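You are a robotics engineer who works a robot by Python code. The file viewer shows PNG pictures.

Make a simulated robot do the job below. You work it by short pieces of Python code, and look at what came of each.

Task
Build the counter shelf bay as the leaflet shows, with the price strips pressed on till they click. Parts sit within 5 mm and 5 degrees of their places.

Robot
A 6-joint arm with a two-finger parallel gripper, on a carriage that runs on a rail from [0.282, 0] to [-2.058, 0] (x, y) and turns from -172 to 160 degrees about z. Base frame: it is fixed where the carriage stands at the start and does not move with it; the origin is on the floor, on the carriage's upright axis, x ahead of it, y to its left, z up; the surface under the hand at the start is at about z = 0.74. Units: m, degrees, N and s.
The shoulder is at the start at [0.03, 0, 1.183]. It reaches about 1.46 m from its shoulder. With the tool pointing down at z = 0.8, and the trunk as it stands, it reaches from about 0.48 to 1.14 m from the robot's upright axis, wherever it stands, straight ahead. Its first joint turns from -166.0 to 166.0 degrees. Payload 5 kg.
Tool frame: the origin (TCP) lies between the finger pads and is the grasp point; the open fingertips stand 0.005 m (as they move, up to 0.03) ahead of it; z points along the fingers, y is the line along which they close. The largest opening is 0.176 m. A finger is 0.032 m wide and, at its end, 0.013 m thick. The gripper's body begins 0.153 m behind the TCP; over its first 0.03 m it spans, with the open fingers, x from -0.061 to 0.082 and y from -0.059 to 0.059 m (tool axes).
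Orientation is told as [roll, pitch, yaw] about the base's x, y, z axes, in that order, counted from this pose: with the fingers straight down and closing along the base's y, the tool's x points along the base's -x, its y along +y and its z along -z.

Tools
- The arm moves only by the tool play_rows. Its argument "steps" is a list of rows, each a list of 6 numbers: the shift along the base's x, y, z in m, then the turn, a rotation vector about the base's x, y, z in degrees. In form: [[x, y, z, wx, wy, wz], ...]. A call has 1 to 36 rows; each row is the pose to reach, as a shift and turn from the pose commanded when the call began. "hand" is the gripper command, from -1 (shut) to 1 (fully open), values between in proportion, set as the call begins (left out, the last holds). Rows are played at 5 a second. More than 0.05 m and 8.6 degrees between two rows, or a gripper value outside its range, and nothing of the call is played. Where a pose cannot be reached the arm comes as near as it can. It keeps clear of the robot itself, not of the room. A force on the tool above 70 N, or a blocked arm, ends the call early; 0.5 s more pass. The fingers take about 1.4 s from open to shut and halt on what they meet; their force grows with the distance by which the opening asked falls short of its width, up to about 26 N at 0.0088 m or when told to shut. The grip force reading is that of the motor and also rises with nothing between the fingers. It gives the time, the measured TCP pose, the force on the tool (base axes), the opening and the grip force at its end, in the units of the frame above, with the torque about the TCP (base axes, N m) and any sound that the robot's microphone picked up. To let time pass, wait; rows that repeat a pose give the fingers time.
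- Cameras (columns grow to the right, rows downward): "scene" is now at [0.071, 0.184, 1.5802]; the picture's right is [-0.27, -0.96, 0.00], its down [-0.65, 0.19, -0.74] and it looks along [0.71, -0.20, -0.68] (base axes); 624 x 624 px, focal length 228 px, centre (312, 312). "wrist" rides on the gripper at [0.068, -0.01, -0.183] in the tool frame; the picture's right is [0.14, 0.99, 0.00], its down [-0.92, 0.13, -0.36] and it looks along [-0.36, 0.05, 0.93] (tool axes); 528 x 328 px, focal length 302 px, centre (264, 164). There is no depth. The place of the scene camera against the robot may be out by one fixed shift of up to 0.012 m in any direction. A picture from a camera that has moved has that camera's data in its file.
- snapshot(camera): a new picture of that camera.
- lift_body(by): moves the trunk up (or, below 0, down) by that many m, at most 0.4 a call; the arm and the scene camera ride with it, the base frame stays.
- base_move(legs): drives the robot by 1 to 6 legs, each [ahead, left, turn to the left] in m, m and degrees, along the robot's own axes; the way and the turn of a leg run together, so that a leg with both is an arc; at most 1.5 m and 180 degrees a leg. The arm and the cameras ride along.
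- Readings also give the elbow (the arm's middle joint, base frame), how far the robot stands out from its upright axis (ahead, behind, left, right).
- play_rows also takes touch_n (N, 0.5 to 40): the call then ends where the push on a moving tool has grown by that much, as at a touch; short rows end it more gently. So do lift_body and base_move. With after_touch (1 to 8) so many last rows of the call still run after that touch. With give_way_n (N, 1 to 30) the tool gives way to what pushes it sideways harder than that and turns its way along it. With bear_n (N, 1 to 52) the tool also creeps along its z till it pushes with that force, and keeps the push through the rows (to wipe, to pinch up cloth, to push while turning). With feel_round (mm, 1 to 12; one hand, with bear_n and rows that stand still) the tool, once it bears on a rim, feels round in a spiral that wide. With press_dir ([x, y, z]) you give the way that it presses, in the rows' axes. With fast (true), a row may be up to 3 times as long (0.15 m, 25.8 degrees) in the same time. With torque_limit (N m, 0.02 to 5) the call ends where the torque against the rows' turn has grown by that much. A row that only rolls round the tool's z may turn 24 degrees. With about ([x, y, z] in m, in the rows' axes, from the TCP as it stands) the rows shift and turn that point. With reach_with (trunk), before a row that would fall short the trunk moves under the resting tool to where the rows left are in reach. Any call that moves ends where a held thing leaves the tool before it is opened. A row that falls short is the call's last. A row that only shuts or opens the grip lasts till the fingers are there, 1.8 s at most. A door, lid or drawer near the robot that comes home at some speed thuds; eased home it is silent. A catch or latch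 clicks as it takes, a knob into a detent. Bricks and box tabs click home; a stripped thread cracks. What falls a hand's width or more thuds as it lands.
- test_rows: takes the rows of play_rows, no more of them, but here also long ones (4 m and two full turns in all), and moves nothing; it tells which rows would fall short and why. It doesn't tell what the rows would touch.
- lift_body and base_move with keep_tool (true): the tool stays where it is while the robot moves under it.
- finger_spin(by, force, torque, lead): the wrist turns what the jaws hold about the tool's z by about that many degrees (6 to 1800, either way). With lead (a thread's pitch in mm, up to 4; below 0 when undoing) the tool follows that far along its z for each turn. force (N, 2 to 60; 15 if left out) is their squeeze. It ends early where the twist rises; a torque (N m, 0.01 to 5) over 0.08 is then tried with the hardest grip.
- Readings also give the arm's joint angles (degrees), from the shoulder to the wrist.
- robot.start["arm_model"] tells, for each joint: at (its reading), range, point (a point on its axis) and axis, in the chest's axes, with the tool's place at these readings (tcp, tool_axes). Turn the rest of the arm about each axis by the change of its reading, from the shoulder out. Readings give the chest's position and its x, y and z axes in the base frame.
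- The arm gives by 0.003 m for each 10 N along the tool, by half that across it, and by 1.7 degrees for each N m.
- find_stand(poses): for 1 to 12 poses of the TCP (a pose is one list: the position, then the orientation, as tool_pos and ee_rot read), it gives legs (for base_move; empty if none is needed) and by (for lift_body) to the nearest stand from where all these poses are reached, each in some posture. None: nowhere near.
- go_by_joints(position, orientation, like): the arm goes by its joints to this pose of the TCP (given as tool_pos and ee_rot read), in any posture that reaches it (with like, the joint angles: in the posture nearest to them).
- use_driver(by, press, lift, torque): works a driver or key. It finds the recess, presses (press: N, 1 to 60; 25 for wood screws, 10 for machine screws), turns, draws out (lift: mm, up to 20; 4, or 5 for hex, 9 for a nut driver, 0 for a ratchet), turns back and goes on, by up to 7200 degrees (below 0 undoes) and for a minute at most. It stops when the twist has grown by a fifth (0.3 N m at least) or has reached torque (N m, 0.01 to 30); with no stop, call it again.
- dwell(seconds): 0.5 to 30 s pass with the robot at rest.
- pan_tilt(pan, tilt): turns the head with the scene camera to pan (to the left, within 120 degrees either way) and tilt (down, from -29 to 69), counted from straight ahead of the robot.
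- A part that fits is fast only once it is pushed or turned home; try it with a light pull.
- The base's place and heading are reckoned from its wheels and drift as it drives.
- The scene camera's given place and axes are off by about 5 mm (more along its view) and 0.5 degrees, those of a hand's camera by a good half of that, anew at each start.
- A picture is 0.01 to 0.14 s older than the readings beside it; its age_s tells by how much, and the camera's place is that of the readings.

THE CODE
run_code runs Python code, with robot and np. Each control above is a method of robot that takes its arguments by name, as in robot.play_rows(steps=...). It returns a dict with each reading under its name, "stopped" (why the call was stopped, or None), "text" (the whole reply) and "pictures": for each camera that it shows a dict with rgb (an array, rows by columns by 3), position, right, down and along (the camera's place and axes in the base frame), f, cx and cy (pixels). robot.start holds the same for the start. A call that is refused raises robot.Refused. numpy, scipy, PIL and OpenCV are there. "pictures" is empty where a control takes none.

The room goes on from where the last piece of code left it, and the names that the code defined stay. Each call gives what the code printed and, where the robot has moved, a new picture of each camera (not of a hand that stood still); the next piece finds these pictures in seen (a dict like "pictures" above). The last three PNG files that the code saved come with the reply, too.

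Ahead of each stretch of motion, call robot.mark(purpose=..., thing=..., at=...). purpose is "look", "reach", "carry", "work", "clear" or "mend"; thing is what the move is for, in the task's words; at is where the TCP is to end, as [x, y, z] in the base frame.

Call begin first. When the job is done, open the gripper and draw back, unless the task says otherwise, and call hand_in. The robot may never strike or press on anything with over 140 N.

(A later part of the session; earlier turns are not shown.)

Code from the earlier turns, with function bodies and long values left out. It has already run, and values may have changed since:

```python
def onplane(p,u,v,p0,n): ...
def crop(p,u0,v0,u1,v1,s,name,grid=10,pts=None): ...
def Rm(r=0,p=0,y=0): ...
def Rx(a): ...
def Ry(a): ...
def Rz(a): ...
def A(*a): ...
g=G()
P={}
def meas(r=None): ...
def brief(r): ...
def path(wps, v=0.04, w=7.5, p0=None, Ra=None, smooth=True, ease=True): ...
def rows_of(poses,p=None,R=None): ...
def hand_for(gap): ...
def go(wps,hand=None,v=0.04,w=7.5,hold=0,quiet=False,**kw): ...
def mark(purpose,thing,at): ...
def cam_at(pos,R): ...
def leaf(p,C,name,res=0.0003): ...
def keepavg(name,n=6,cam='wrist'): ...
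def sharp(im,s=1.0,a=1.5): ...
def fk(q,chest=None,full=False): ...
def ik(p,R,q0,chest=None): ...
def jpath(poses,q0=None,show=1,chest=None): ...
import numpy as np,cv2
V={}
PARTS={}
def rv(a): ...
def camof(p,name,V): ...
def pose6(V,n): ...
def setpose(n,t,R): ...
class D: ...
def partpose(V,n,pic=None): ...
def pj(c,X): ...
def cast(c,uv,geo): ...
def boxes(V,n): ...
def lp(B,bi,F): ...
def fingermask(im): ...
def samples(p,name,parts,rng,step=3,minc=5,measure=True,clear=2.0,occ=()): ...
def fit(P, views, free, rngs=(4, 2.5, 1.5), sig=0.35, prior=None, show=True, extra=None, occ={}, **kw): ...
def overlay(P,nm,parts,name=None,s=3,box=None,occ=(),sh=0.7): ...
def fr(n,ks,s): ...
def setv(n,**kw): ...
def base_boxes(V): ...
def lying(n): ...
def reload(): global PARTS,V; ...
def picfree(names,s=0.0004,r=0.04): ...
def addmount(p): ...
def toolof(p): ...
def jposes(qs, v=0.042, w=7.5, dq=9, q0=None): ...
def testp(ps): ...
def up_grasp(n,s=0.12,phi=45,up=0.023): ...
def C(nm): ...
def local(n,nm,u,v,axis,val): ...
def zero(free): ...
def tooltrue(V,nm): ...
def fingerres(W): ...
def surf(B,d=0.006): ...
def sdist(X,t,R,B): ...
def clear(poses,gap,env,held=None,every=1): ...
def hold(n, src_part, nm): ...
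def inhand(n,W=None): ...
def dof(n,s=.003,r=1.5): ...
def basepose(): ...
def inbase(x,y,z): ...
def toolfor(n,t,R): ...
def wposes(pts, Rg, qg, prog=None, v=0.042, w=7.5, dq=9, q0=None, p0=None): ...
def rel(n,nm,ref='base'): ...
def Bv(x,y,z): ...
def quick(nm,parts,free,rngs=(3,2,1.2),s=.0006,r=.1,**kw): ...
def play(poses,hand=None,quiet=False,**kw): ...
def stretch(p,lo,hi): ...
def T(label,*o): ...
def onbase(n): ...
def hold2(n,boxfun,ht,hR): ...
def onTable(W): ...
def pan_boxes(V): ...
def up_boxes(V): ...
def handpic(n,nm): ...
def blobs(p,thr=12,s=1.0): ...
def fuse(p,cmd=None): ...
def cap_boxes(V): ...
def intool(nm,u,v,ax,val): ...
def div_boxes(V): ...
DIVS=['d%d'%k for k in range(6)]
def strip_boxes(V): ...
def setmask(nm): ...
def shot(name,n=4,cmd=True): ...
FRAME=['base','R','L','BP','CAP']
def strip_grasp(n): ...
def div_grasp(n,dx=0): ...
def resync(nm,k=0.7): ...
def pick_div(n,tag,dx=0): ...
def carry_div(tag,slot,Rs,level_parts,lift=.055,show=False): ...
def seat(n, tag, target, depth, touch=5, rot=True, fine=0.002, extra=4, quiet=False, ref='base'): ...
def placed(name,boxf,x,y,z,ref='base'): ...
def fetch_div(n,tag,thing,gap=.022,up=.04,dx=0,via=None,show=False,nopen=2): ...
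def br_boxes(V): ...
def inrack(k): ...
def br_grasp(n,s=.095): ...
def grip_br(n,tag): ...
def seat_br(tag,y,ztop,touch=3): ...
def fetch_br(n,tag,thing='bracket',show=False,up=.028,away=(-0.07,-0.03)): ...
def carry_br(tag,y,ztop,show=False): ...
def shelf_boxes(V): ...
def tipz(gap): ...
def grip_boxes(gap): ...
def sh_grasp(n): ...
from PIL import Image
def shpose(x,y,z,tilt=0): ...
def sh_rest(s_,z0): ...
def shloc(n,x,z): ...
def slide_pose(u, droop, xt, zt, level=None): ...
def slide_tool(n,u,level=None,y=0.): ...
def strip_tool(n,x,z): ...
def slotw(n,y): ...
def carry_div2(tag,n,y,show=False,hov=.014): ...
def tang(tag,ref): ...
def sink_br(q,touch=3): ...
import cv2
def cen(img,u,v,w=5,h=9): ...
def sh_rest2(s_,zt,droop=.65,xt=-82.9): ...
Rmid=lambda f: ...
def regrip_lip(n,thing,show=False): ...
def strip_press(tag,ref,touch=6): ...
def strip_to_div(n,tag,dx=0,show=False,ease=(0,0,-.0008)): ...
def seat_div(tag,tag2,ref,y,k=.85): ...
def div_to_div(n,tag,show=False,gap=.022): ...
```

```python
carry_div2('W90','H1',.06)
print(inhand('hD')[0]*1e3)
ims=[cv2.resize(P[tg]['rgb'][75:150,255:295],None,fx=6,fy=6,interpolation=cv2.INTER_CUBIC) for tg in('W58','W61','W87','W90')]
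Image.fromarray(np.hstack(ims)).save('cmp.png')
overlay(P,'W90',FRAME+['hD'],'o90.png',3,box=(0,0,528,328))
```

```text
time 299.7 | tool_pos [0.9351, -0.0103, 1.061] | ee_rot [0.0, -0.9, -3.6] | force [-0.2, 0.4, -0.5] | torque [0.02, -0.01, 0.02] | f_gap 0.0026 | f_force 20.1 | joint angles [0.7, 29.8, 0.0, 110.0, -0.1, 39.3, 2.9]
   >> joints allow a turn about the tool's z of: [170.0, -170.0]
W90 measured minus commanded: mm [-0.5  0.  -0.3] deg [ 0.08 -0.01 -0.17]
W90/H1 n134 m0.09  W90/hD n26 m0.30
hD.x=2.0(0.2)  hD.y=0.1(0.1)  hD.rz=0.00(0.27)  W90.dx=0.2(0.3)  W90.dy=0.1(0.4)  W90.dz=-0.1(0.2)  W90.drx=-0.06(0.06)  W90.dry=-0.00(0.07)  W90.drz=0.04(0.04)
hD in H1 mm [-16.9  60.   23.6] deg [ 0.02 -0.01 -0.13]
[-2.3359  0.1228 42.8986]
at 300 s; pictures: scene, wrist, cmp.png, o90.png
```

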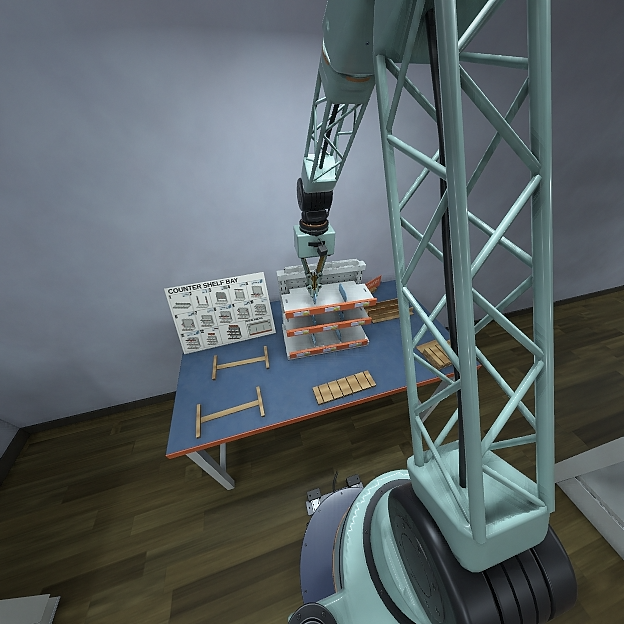

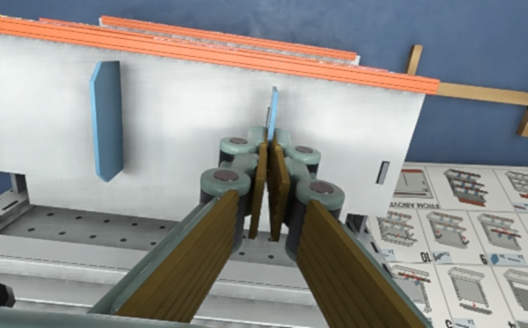

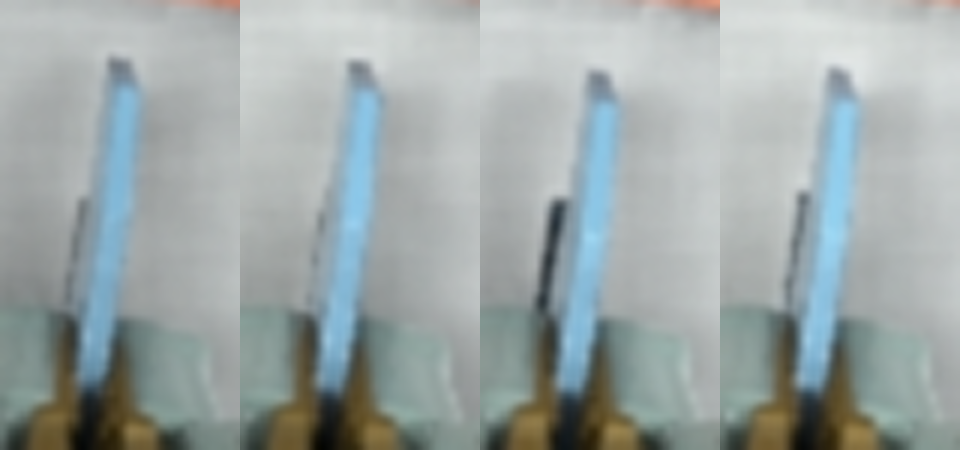

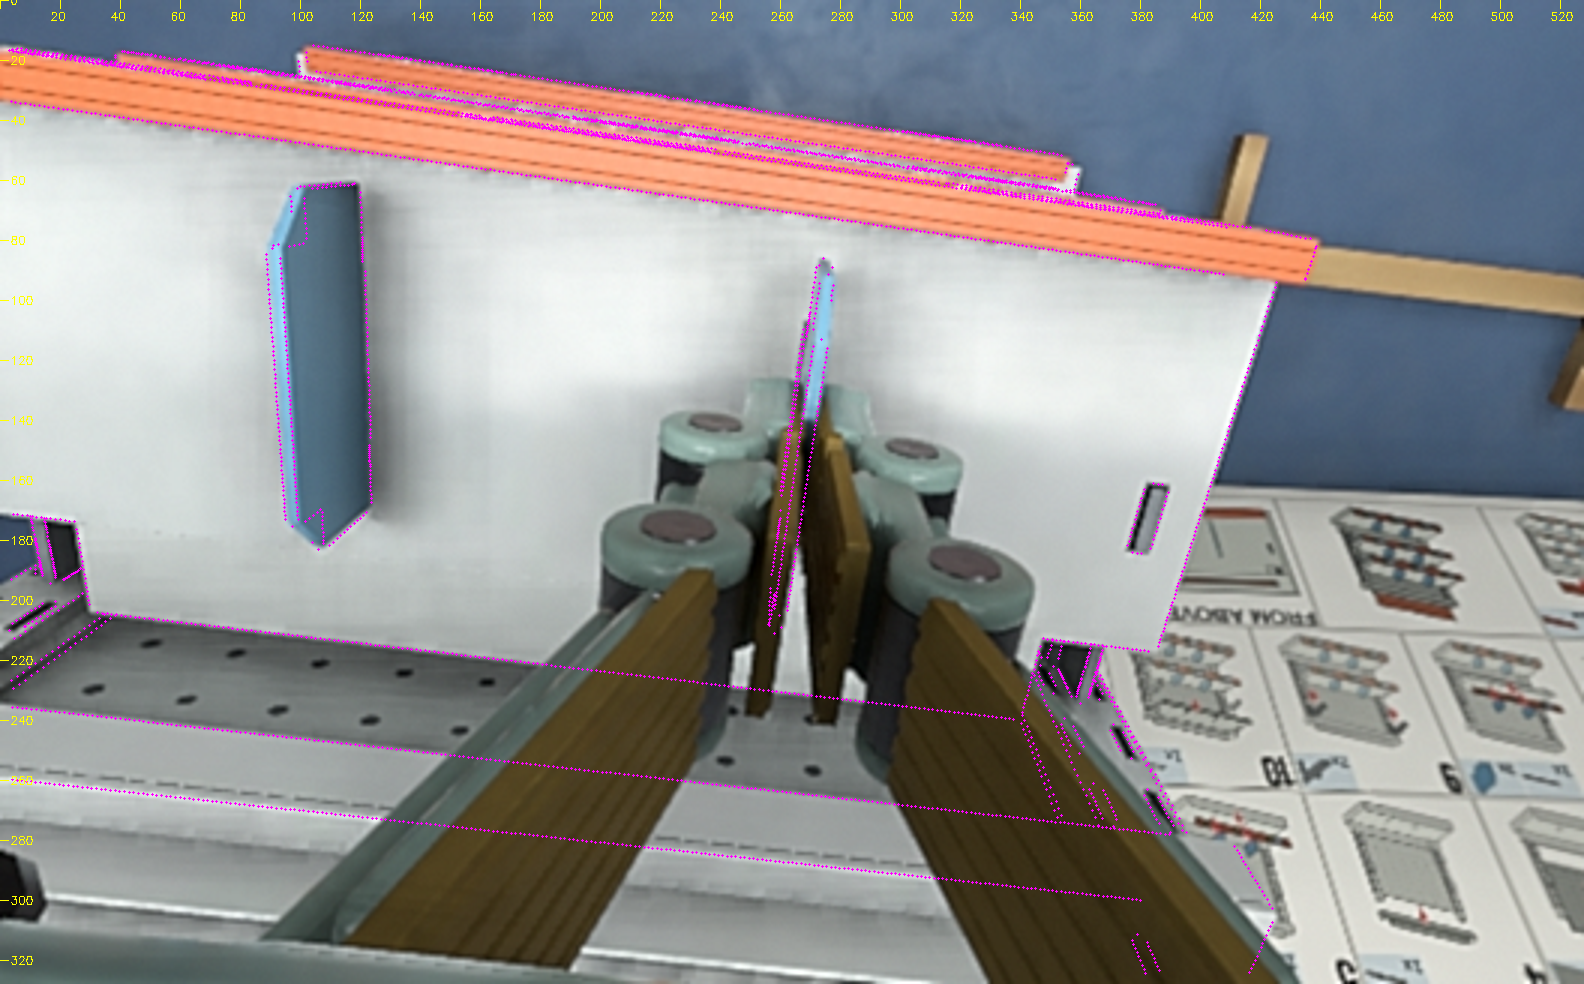

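```python
seat_div('W90','W91','H1',.06)
```

```text
hD in H1 mm [-16.9  60.   23.6] deg [ 0.02 -0.01 -0.13]
time 302.6 | tool_pos [0.9338, -0.0117, 1.0457] | ee_rot [0.0, -0.9, -3.6] | force [0.3, -0.1, 1.3] | torque [-0.01, -0.04, 0.02] | f_gap 0.0026 | f_force 20.1 | joint angles [0.7, 30.8, 0.0, 110.6, -0.1, 37.7, 2.9]
   >> joints allow a turn about the tool's z of: [170.0, -170.0]
   >> stopped in row 11: the force on the tool changed by as much as was asked; the commanded pose now lies on the row's line, as far along as the tool got
went down 15.3 of 13.6
W91 measured minus commanded: mm [-2.3 -1.4 -0.7] deg [ 0.07  0.   -0.23]
W91/H1 n137 m0.10
W91.dx=1.8(0.4)  W91.dy=1.5(0.5)  W91.dz=0.8(0.2)  W91.drx=-0.06(0.07)  W91.dry=0.00(0.08)  W91.drz=0.09(0.05)
hD in H1 mm [-18.   60.1   8.3] deg [ 0.02  0.01 -0.13]
at 303 s; pictures: scene, wrist
```

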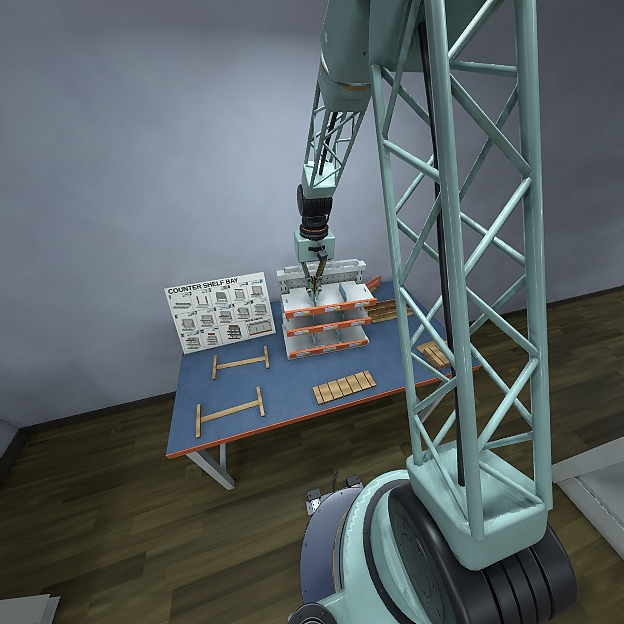

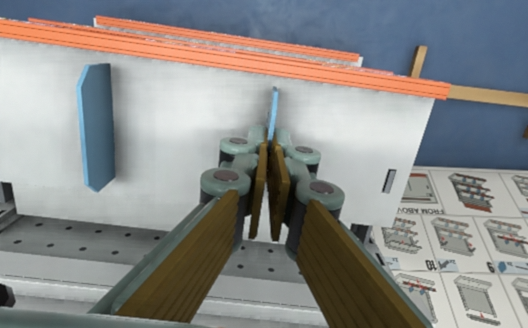

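```python
placed('D5',div_boxes,-.0178,.06,.010,ref='H1')
resync('W91',.8)
print({k:round(v*1e3,1) for k,v in V.items() if k.startswith('CP.') or k.startswith('CAP.') or k.startswith('C.')})
crop(P['W81'],0,0,220,328,4,'c81.png')
crop(P['W64'],40,210,200,310,7,'c64.png')
crop(P['W52'],0,0,220,328,4,'c52.png')
```

```text
{'CP.t': 17.9, 'CP.w': 184.8, 'CP.h': 23.7, 'CP.c': 7.0, 'CP.e0': 152.0, 'CP.e1': 155.7, 'CP.he': 36.5, 'CAP.x': 0.0, 'CAP.y': 0.0, 'CAP.z': 320.0}
at 303 s; pictures: c81.png, c64.png, c52.png
```

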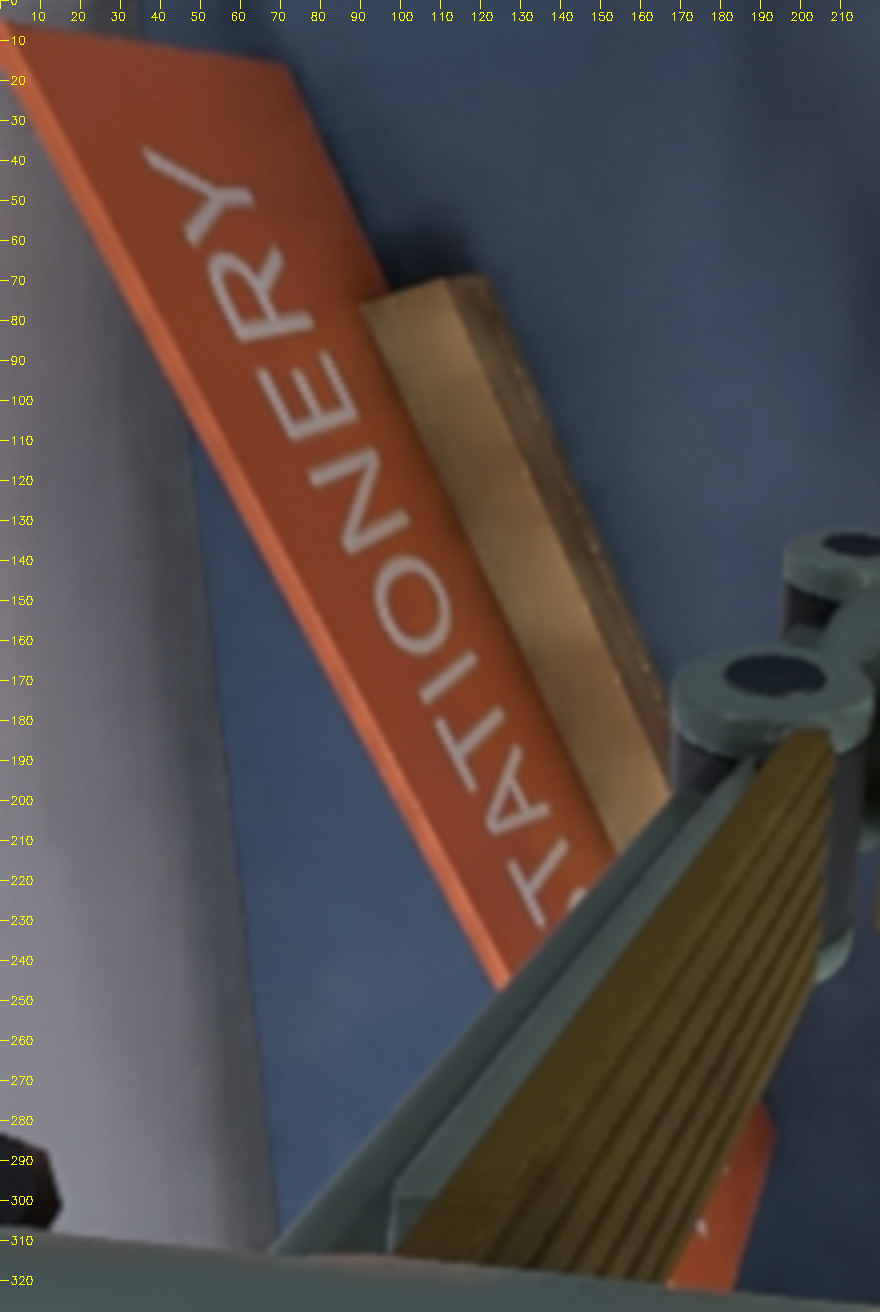

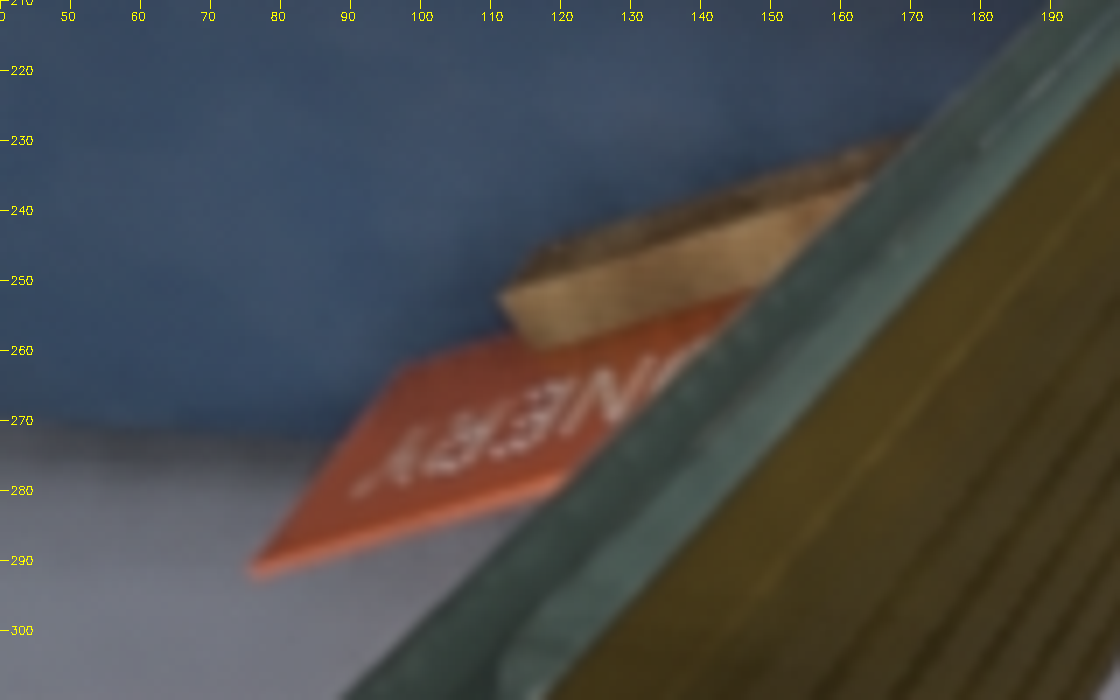

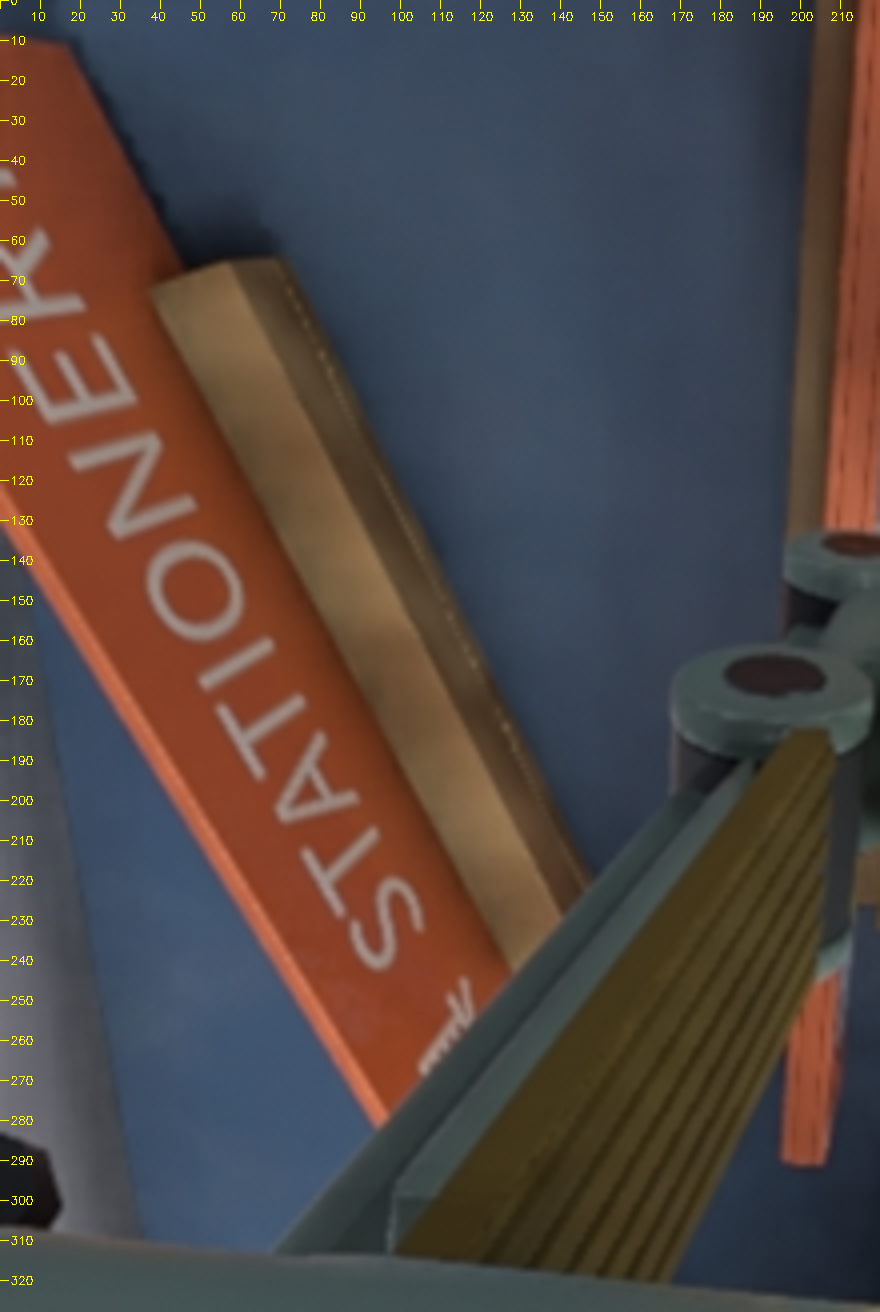

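```python
br_=T('bottom right','W81',72.3,16.3,'W52',17.3,11.3,'W64',98.3,262.3)
tr_=T('top right','W81',1,6.3,'W64',76,290.8,'W87',25.5,268.5)
h1=T('holder top front right','W81',111,69.3,'W52',57.3,65,'W64',111,252.3)
h2=T('holder top back right','W81',90,76,'W52',37.3,72,'W64',117,260)
h3=T('holder foot front right','W81',122,68.5,'W52',71,64.5,'W64',117,245.3)
bl_=onplane(C('W81'),193.5,283.5,A(0,0,br_[2]),A(0,0,1));print(bl_,np.linalg.norm(bl_-br_),np.degrees(np.arctan2(-(bl_-br_)[0],(bl_-br_)[1])))
ims=[P[t]['rgb'] for t in('W1','W6','W7','W9','W14','W17','W18','W21','W23')]
ims=[cv2.resize(i,(528,328)) for i in ims]
Image.fromarray(np.vstack([np.hstack(ims[i:i+3]) for i in(0,3,6)])).save('all.png')
```

```text
bottom right [ 1.2653 -0.5302  0.7442] [[-0.8, -0.2], [0.1, 0.4], [-0.1, -0.3]]
top right [ 1.264  -0.5295  0.8201] [[1.0, -0.0], [0.2, -0.3], [-0.3, 0.6]]
holder top front right [ 1.2249 -0.4933  0.7624] [[-0.1, -0.1], [-0.2, 0.2], [-0.0, -0.2]]
holder top back right [ 1.2438 -0.4847  0.7603] [[0.2, -0.1], [-0.2, 0.1], [0.0, -0.0]]
holder foot front right [ 1.2257 -0.4923  0.7401] [[-0.7, -0.0], [0.7, 0.2], [-0.1, -0.0]]
[ 1.1434 -0.2533  0.7442] 0.30256132275852204 23.74288825154379
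at 303 s; pictures: all.png
```

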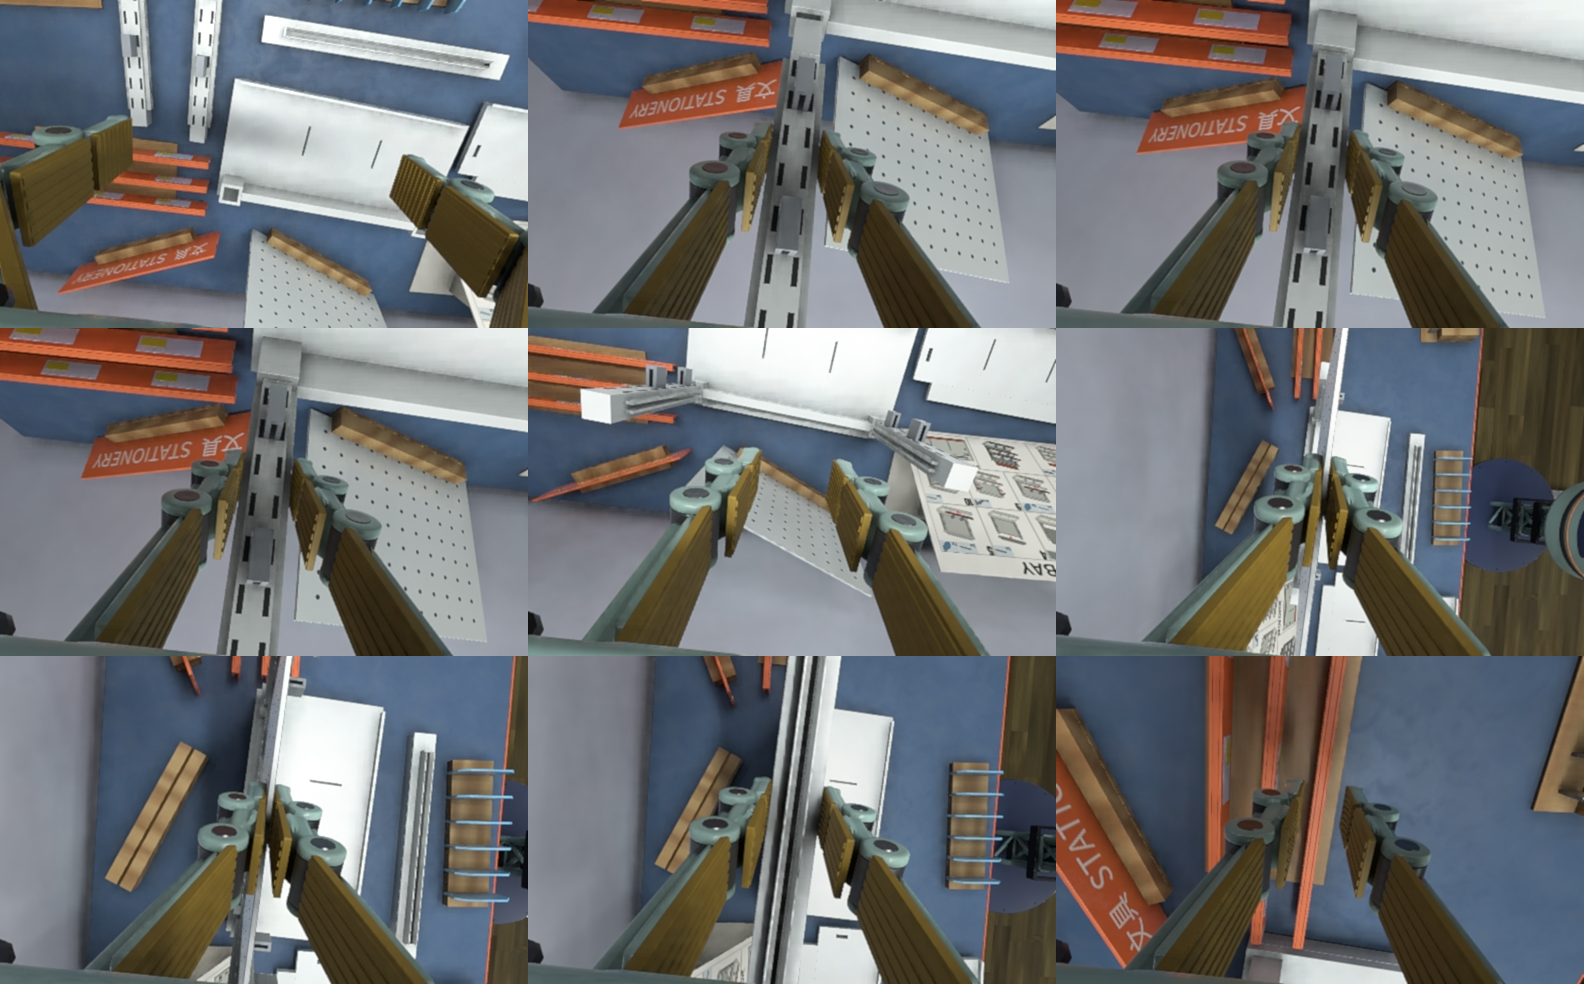

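```python
setv('HD',w=.15,h=.076,t=.002)
def hdr_boxes(V):
    d=D(V,'HD'); return [(-d.t,d.t,-d.w,d.w,0,d.h,0)]   # origin: middle of the lower edge
c=(bl_+br_)/2+Rz(23.7)@A(.002,0,0)
setv('hdr',x=c[0],y=c[1],z=.7442,rx=0,ry=0,rz=23.7)
def hdr_pose(W,pic): return A(W['hdr.x'],W['hdr.y'],W['hdr.z']),Rz(W['hdr.rz'])@Ry(W['hdr.ry'])@Rx(W['hdr.rx'])
PARTS['hdr']=(hdr_boxes,hdr_pose)
def hh_boxes(V): return [(-.0235,.0235,-.09,.09,0,.022,0)]
PARTS['hhold']=(hh_boxes,lambda W,pic:(A(W['hdr.x'],W['hdr.y'],.74),Rz(W['hdr.rz'])))
def hh_boxes(V): return [(-.0235,-.0025,-.1,.1,0,.022,0),(.0025,.0235,-.1,.1,0,.022,0)]
PARTS['hhold']=(hh_boxes,PARTS['hhold'][1])
views={t:['hdr'] for t in('W81','W82','W52','W53','W64','W87','W1','W14','W17','W18','W21')}
occ={t:['hhold']+(['R','CAP','H0'] if t in('W64','W87') else []) for t in views}
fit(P,views,{**fr('hdr','x y z',.003),**fr('hdr','rz ry',1.5),'HD.w':.002,'HD.h':.003,'HD.t':.0005},(4,2.5,1.5),occ=occ,show=2)
overlay(P,'W81',['hdr','hhold'],'o81.png',3,box=(0,0,220,328))
overlay(P,'W14',['hdr','hhold'],'o14.png',6,box=(0,100,180,190))
crop(P['W21'],200,0,360,328,4,'c21.png')
```

```text
W81/hdr n200 m0.19  W82/hdr n151 m0.26  W52/hdr n144 m0.24  W53/hdr n60 m1.29  W64/hdr n14 m0.16  W87/hdr n25 m0.32  W1/hdr n21 m0.17  W14/hdr n116 m0.72  W18/hdr n11 m0.20  W21/hdr n15 m0.24
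hdr.x=1204.8(0.2)  hdr.y=-392.8(0.2)  hdr.z=746.3(0.4)  hdr.rz=24.14(0.02)  hdr.ry=-0.16(0.21)  HD.w=149.6(0.2)  HD.h=75.1(0.4)  HD.t=1.9(0.0)
at 303 s; pictures: o81.png, o14.png, c21.png
```

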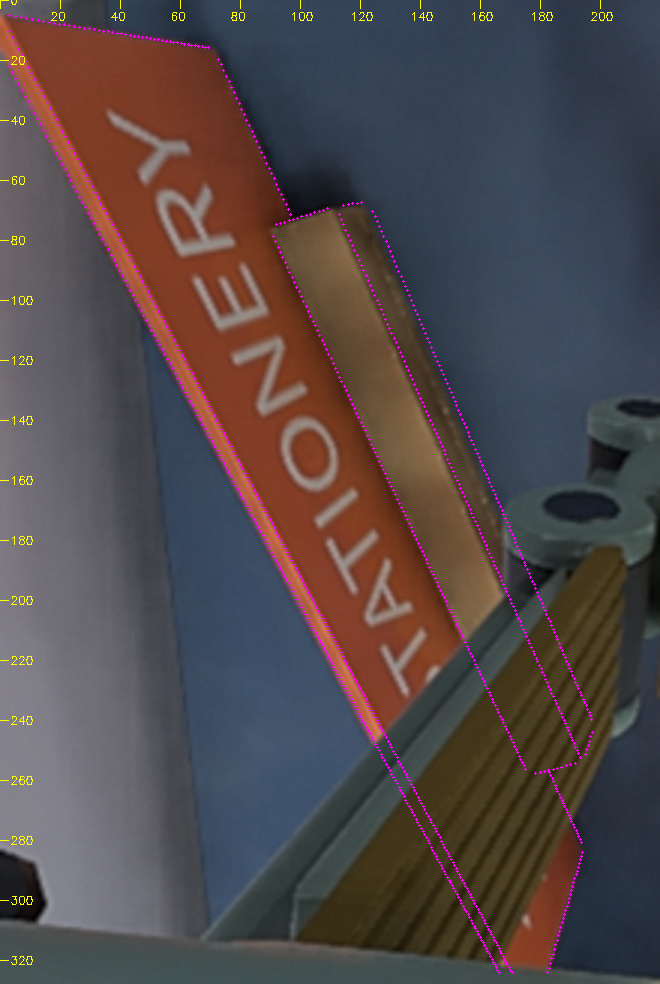

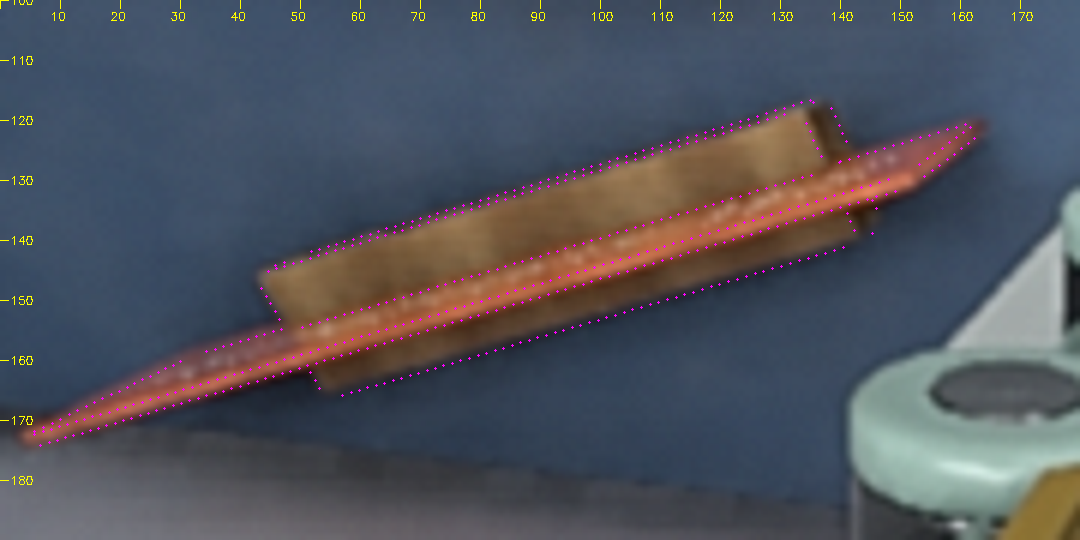

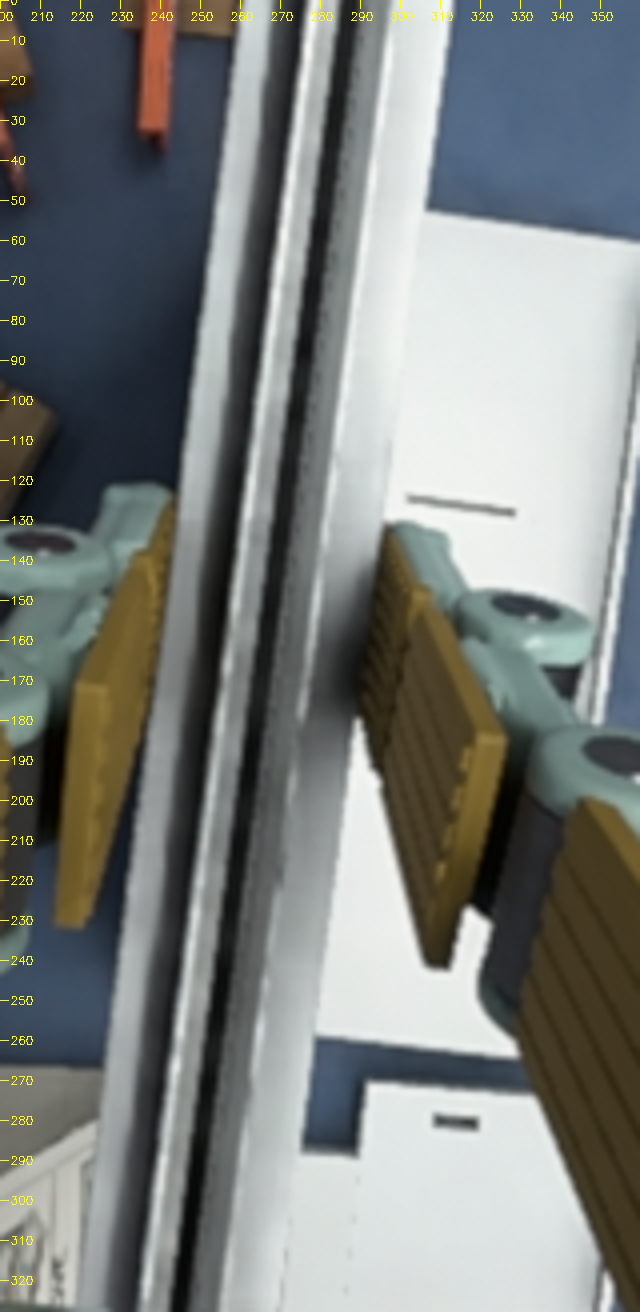

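```python
setv('HD',w=.15,h=.075,t=.002)
def hdr_grasp():
    t,R=partpose(V,'hdr');R=Rz(V['hdr.rz']);return t+R@A(0,0,.078),R@Rz(90)@Rm()
pg,Rg=hdr_grasp();pre=pg+[0,0,.05];p1=g.p.copy();R1=g.R
Rmid=lambda f: Rz(f*(V['hdr.rz']+90+3.5))@Rz(-3.5)@Rm()
psa=[(p1,R1)]*2+path([(p1+[0,0,.04],R1,.02)],ease=False)
psb=path([(p1+[.002,-.05,.06],Rmid(.1)),(A(.96,-.24,1.105),Rmid(.4)),(A(1.06,-.37,1.04),Rmid(.68)),(pre+[-.02,0,.05],Rg),(pre,Rg,.025)],v=.044,w=8,p0=psa[-1][0],Ra=R1)
jpath(psa+psb,show=3)
clear(psa,.022,FRAME);clear(psb,.034,FRAME+['hdr']);testp(psa+psb+path([(pg,Rg)],p0=pre,Ra=Rg))
hold2('hT',hdr_boxes,A(0,0,.078),(Rz(90)@Rm()).T)
def hdr_tool(x,y,z):
    t,R=partpose(V,'CAP');return toolfor('hT',t+R@A(x,y,z)*1e-3,R)
ph,Rh=hdr_tool(0,0,46)
psc=path([(pg+[0,0,.03],Rg,.015),(A(1.18,-.36,1.05),Rg),(A(1.12,-.24,1.19),Rh),(ph+[.012,-.025,.018],Rh),(ph,Rh,.015)],v=.044,p0=pg,Ra=Rg)
jpath(psc,show=3);clear(psc,.004,FRAME+['hhold'],held=('hT',inhand('hT')))
print(robot.test_rows(steps=rows_of([(pg,Rg)]+psc))['text'][:600])
```

```text
0 [ 0.936 -0.01   1.046] [-0. -1. -3.] [  1.  31. 111.  -0.  38.   3.] d0  
3 [ 0.936 -0.01   1.073] [-0. -1. -3.] [  1.  29. 110.  -0.  40.   3.] d1  
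6 [ 0.939 -0.063  1.106] [0. 0. 9.] [  5.  28. 107.  -0.  45. -14.] d11  
9 [ 0.953 -0.184  1.105] [ 0.  0. 33.] [ 14.  30. 102.  -0.  48. -47.] d11  
12 [ 0.999 -0.291  1.08 ] [ 0.  0. 56.] [ 21.  37.  92.  -0.  51. -77.] d9  
15 [ 1.072 -0.372  1.029] [ 0.  0. 80.] [  24.   47.   77.   -0.   55. -104.] d8  
18 [ 1.151 -0.387  0.955] [  0.   0. 104.] [  23.   58.   64.   -0.   59. -127.] d8  
21 [ 1.201 -0.393  0.885] [  0.   0. 114.] [  22.   66.   53.   -0.   61. -136.] d2  
22 [ 1.205 -0.393  0.874] [  0.   0. 114.] [  22.   67.   52.   -0.   61. -136.] d1  
0 g:9 D5 | 1 g:9 D5 | 2 g:9 D5 | 3 g:9 D5 | 4 g:15 D5
0 g:18 D5 | 1 g:36 D5 | 2 g:30 D4 | 3 g:30 D4 | 4 g:28 CAP | 5 g:19 CAP | 6 g:10 CAP | 7 g:17 CAP | 8 g:34 CAP | 9 g:65 CAP | 10 g:88 CAP | 11 g:91 CAP | 12 g:85 CAP | 13 g:93 CAP | 14 g:80 hdr | 15 g:56 hdr | 16 g:35 hdr | 17 g:27 hdr
25 every row is in reach
0 [ 1.205 -0.393  0.832] [  0.   0. 114.] [  22.   69.   52.   -0.   59. -136.] d139  
3 [ 1.197 -0.382  0.919] [  0.   0. 114.] [  22.   64.   54.   -0.   62. -136.] d3  
6 [ 1.181 -0.361  1.046] [  0.   0. 114.] [  21.   56.   56.   -0.   68. -135.] d2  
9 [ 1.141 -0.282  1.141] [ 0.  0. 96.] [  17.   46.   65.   -0.   69. -113.] d7  
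12 [ 1.092 -0.185  1.195] [ 0.  0. 87.] [ 12.  37.  76.  -0.  67. -99.] d5  
15 [ 1.045 -0.09   1.196] [ 0.  0. 87.] [  6.  32.  86.  -0.  62. -93.] d2  
17 [ 1.037 -0.074  1.184] [ 0.  0. 87.] [  5.  32.  88.  -0.  60. -92.] d1  
0 g:42 hhold h:0 hhold | 1 g:57 hhold h:7 hhold | 2 g:86 hhold h:36 hhold | 3 g:117 CAP h:79 hhold | 4 g:112 CAP h:88 R | 5 g:123 CAP h:83 R | 6 g:140 CAP h:73 CAP | 7 g:112 CAP h:70 CAP | 8 g:93 CAP h:70 CAP | 9 g:84 CAP h:71 CAP | 10 g:89 CAP h:73 CAP | 11 g:88 CAP h:70 CAP | 12 g:78 CAP h:53 CAP | 13 g:73 CAP h:37 CAP | 14 g:74 CAP h:26 CAP | 15 g:69 CAP h:19 CAP | 16 g:61 CAP h:11 CAP | 17 g:57 CAP h:8 CAP
every row is in reach
at 303 s; pictures: scene, wrist
```

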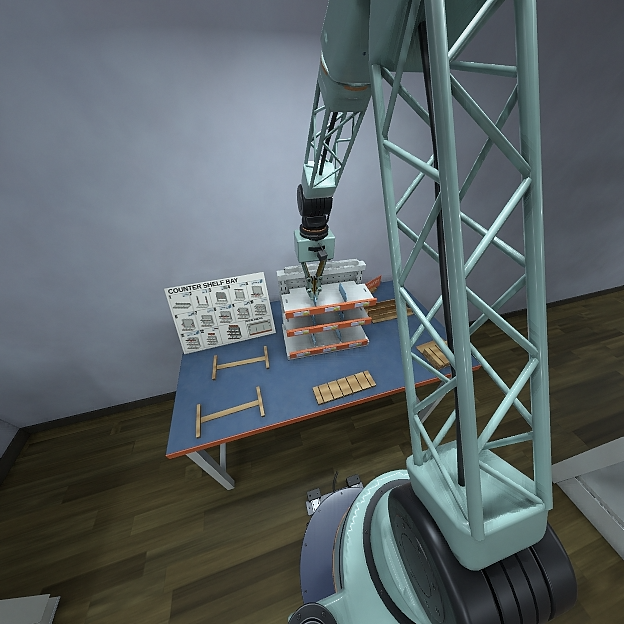

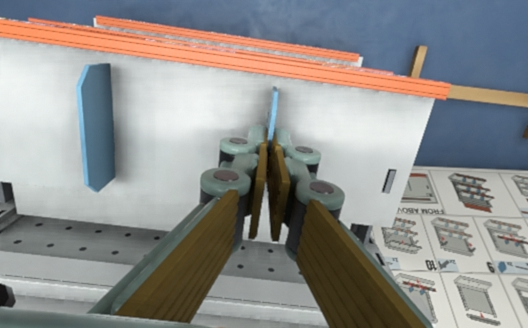

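```python
psb=path([(p1+[-.004,-.05,.062],Rmid(.1)),(A(.935,-.25,1.12),Rmid(.4)),(A(1.04,-.385,1.05),Rmid(.68)),(pre+[-.02,0,.05],Rg),(pre,Rg,.025)],v=.044,w=7.5,p0=psa[-1][0],Ra=R1)
clear(psb,.034,FRAME+['hdr'])
mark('clear','divider',psa[-1][0]);r=play(psa,hand_for(.022),quiet=True)
if not r['stopped']:
    mark('reach','header sign',pg);r=play(psb,hand_for(.03))
    shot('W92')
    quick('W92',['hdr'],{**fr('hdr','x y z',.001),**fr('hdr','rz',.3),**fr('hdr','ry',.4)},s=.0003,r=.06,occ={'W92':['hhold']})
    overlay(P,'W92',['hdr','hhold'],'o92.png',3,box=(150,0,400,328))
```

```text
0 g:19 D5 | 1 g:36 D5 | 2 g:35 D4 | 3 g:38 D4 | 4 g:43 D4 | 5 g:44 CAP | 6 g:36 CAP | 7 g:35 CAP | 8 g:46 CAP | 9 g:65 CAP | 10 g:93 CAP | 11 g:104 CAP | 12 g:100 CAP | 13 g:92 CAP | 14 g:96 CAP | 15 g:80 hdr | 16 g:56 hdr | 17 g:35 hdr | 18 g:27 hdr
time 308.5 | tool_pos [1.2028, -0.3939, 0.8745] | ee_rot [0.2, -0.1, 114.0] | force [0.3, -0.1, 0.0] | torque [-0.03, -0.06, -0.01] | f_gap 0.0302 | f_force 0.0 | joint angles [21.9, 67.2, 0.0, 51.4, -0.1, 61.6, -136.1]
   >> joints allow a turn about the tool's z of: [300.0, -30.0]
W92 measured minus commanded: mm [-0.9 -0.1 -0. ] deg [-0.    0.23 -0.07]
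W92/hdr n199 m0.24
hdr.x=1204.0(0.5)  hdr.y=-392.6(0.7)  hdr.z=746.2(0.8)  hdr.rz=23.83(0.06)  hdr.ry=-0.20(0.14)  W92.dx=0.1(0.3)  W92.dy=-0.0(0.3)  W92.dz=0.0(0.3)  W92.drx=-0.00(0.06)  W92.dry=-0.02(0.06)  W92.drz=0.01(0.06)
at 308 s; pictures: scene, wrist, o92.png
```

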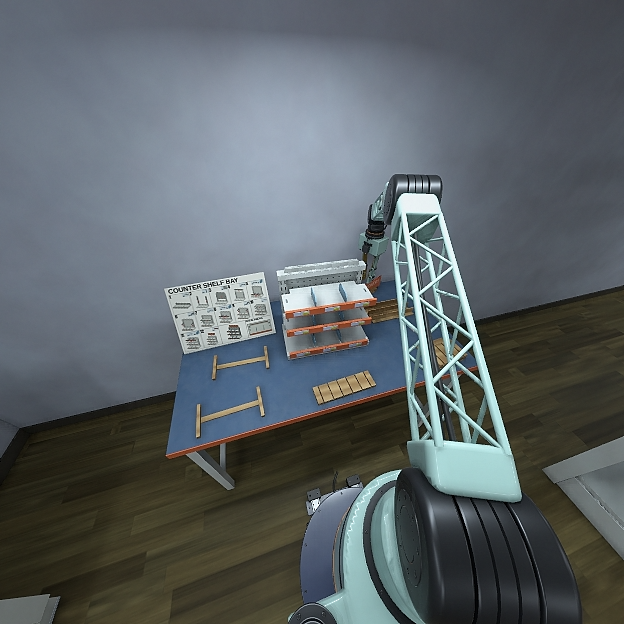

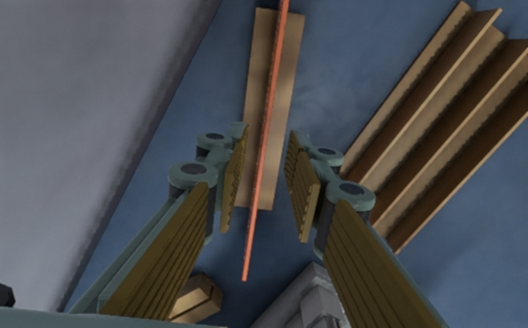

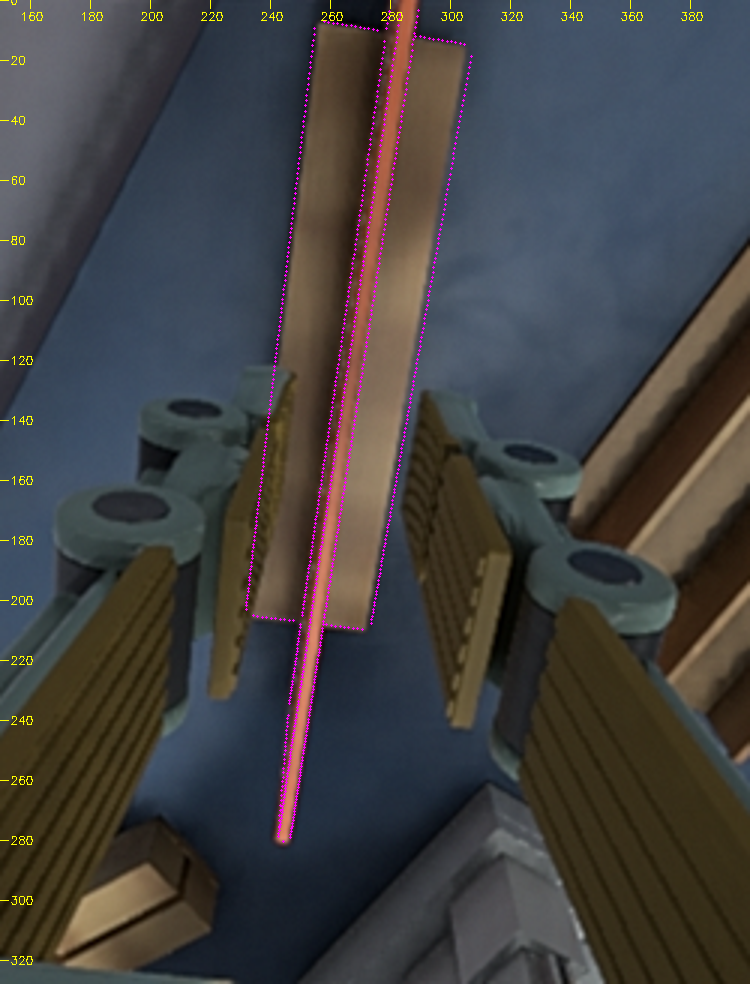

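```python
def endrow(tag,u0,v0,half=6):
    im=P[tag]['rgb'].astype(float);out=[]
    a=im[v0-half:v0+half+1,u0-1:u0+2].mean(1);y=a@[.3,.59,.11];d=np.abs(np.diff(y));k=d.argmax();w=d[max(k-2,0):k+3];return v0-half+.5+(np.arange(max(k-2,0),max(k-2,0)+len(w))*w).sum()/w.sum()
ve=endrow('W92',244,281);print(ve,local('hdr','W92',244,ve,2,.075)*1e3)
pg,Rg=hdr_grasp()
ps=path([(pg+[0,0,.015],Rg,.02),(pg,Rg,.01)])
r=play(ps,quiet=True)
if not r['stopped']: r=go([(None,None)],hand=-1)
shot('W93')
t,R=partpose(V,'hdr');tt,TR=tooltrue(V,'W93');ht=TR.T@(t-tt);print(ht*1e3);ht[1]=0
hold2('hT',hdr_boxes,ht,(Rz(90)@Rm()).T)
overlay(P,'W93',['hT','hhold'],'o93.png',3,box=(150,0,400,328))
```

```text
280.4103130212933 [  0.607  149.9236  75.    ]
time 310.6 | tool_pos [1.2024, -0.3933, 0.8233] | ee_rot [0.0, 0.1, 113.8] | force [0.5, -0.5, -0.1] | torque [0.02, 0.01, 0.01] | f_gap 0.004 | f_force 21.3 | joint angles [22.0, 69.8, 0.0, 51.9, -0.1, 58.4, -135.8]
   >> mean force: [0.11, -0.06, -0.04]
   >> joints allow a turn about the tool's z of: [300.0, -30.0]
W93 measured minus commanded: mm [-0.7  0.2 -0.2] deg [-0.03  0.03 -0.01]
[ 0.4314 -0.6357 77.7749]
at 311 s; pictures: scene, wrist, o93.png
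```

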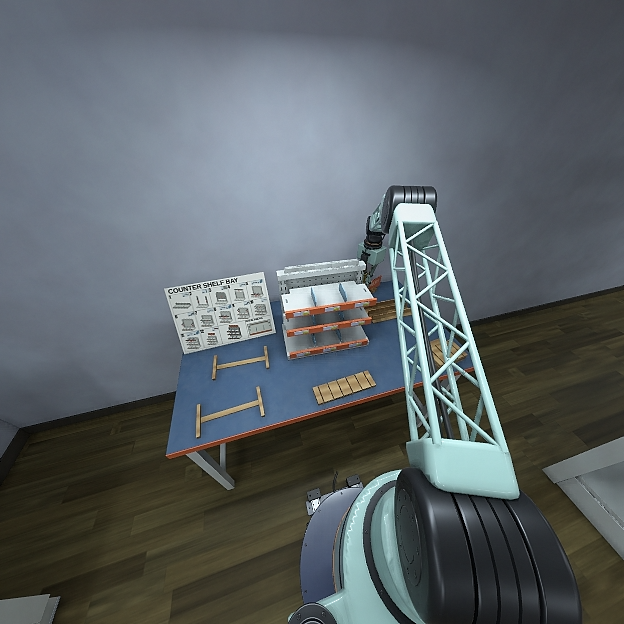

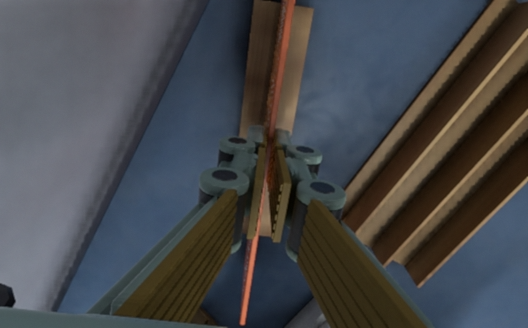

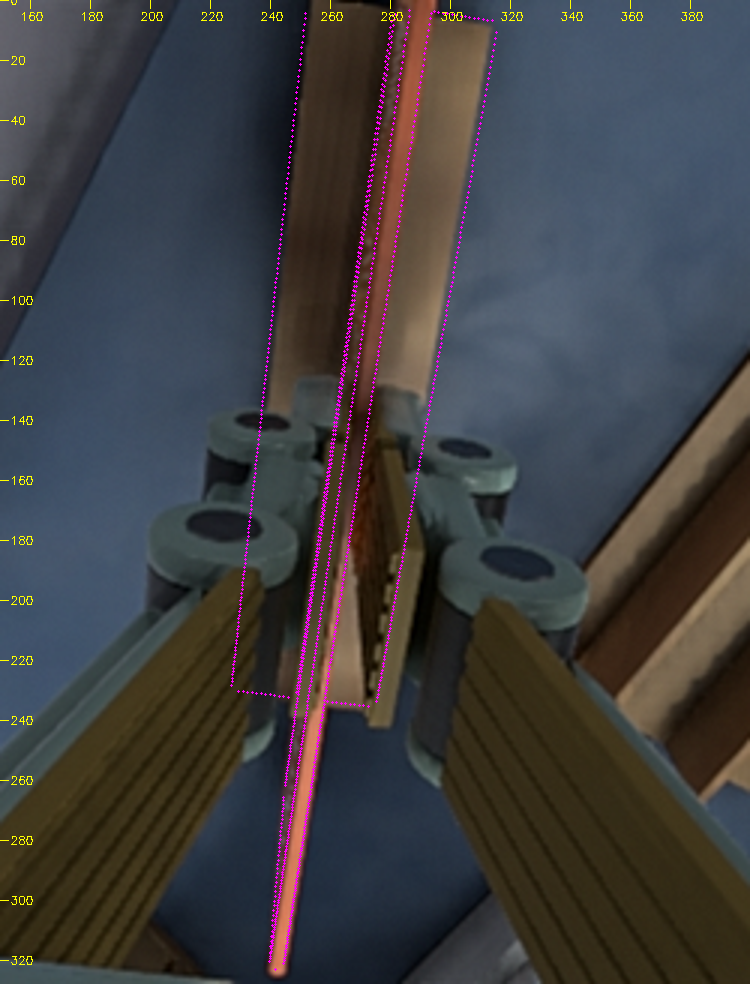

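```python
im=P['W93']['rgb'].astype(float)[318:328,241:244].mean(1);print(np.round(im@[.3,.59,.11]))
ve=endrow('W93',242,322,5);e=local('hT','W93',242.3,ve,2,.075)*1e3;print(ve,e)
V['hT.y']=(e[1]-150)*1e-3*.7
print(inhand('hT')[0]*1e3)
ph,Rh=hdr_tool(-1,0,46)
psc=path([(g.p+[0,0,.03],g.R,.015),(A(1.18,-.36,1.05),g.R),(A(1.12,-.24,1.195),Rh),(ph+[.012,-.025,.018],Rh),(ph,Rh,.015)],v=.044)
clear(psc,.004,FRAME+['hhold'],held=('hT',inhand('hT')))
mark('carry','header sign',hdr_tool(-1,0,24)[0])
r=play(psc+[psc[-1]])
shot('W94')
overlay(P,'W94',FRAME+['hT'],'o94.png',3,box=(150,0,480,328))
crop(P['W94'],200,200,300,328,8,'c94.png')
```

```text
[135. 137. 139. 139. 142. 141. 118.  67.  31.  30.]
324.6098184645752 [ -0.5084 151.5997  75.    ]
[-0.6884  0.     77.7749]
0 g:42 hhold h:0 hhold | 1 g:57 hhold h:7 hhold | 2 g:86 hhold h:37 hhold | 3 g:116 CAP h:80 hhold | 4 g:112 CAP h:88 R | 5 g:123 CAP h:83 R | 6 g:139 CAP h:73 CAP | 7 g:112 CAP h:70 CAP | 8 g:94 CAP h:70 CAP | 9 g:86 CAP h:71 CAP | 10 g:92 CAP h:73 CAP | 11 g:92 CAP h:72 CAP | 12 g:80 CAP h:55 CAP | 13 g:74 CAP h:38 CAP | 14 g:74 CAP h:26 CAP | 15 g:69 CAP h:19 CAP | 16 g:60 CAP h:11 CAP | 17 g:57 CAP h:8 CAP
time 314.7 | tool_pos [1.0338, -0.0756, 1.1838] | ee_rot [0.0, 0.0, 86.3] | force [0.1, 0.1, -0.9] | torque [0.01, 0.01, -0.01] | f_gap 0.004 | f_force 21.3 | joint angles [5.3, 31.7, 0.0, 88.2, 0.0, 60.2, -91.7]
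   >> joints allow a turn about the tool's z of: [260.0, -80.0]
W94 measured minus commanded: mm [-0.7  0.2 -0.3] deg [-0.02  0.11 -0.31]
at 315 s; pictures: scene, wrist, o94.png, c94.png
```

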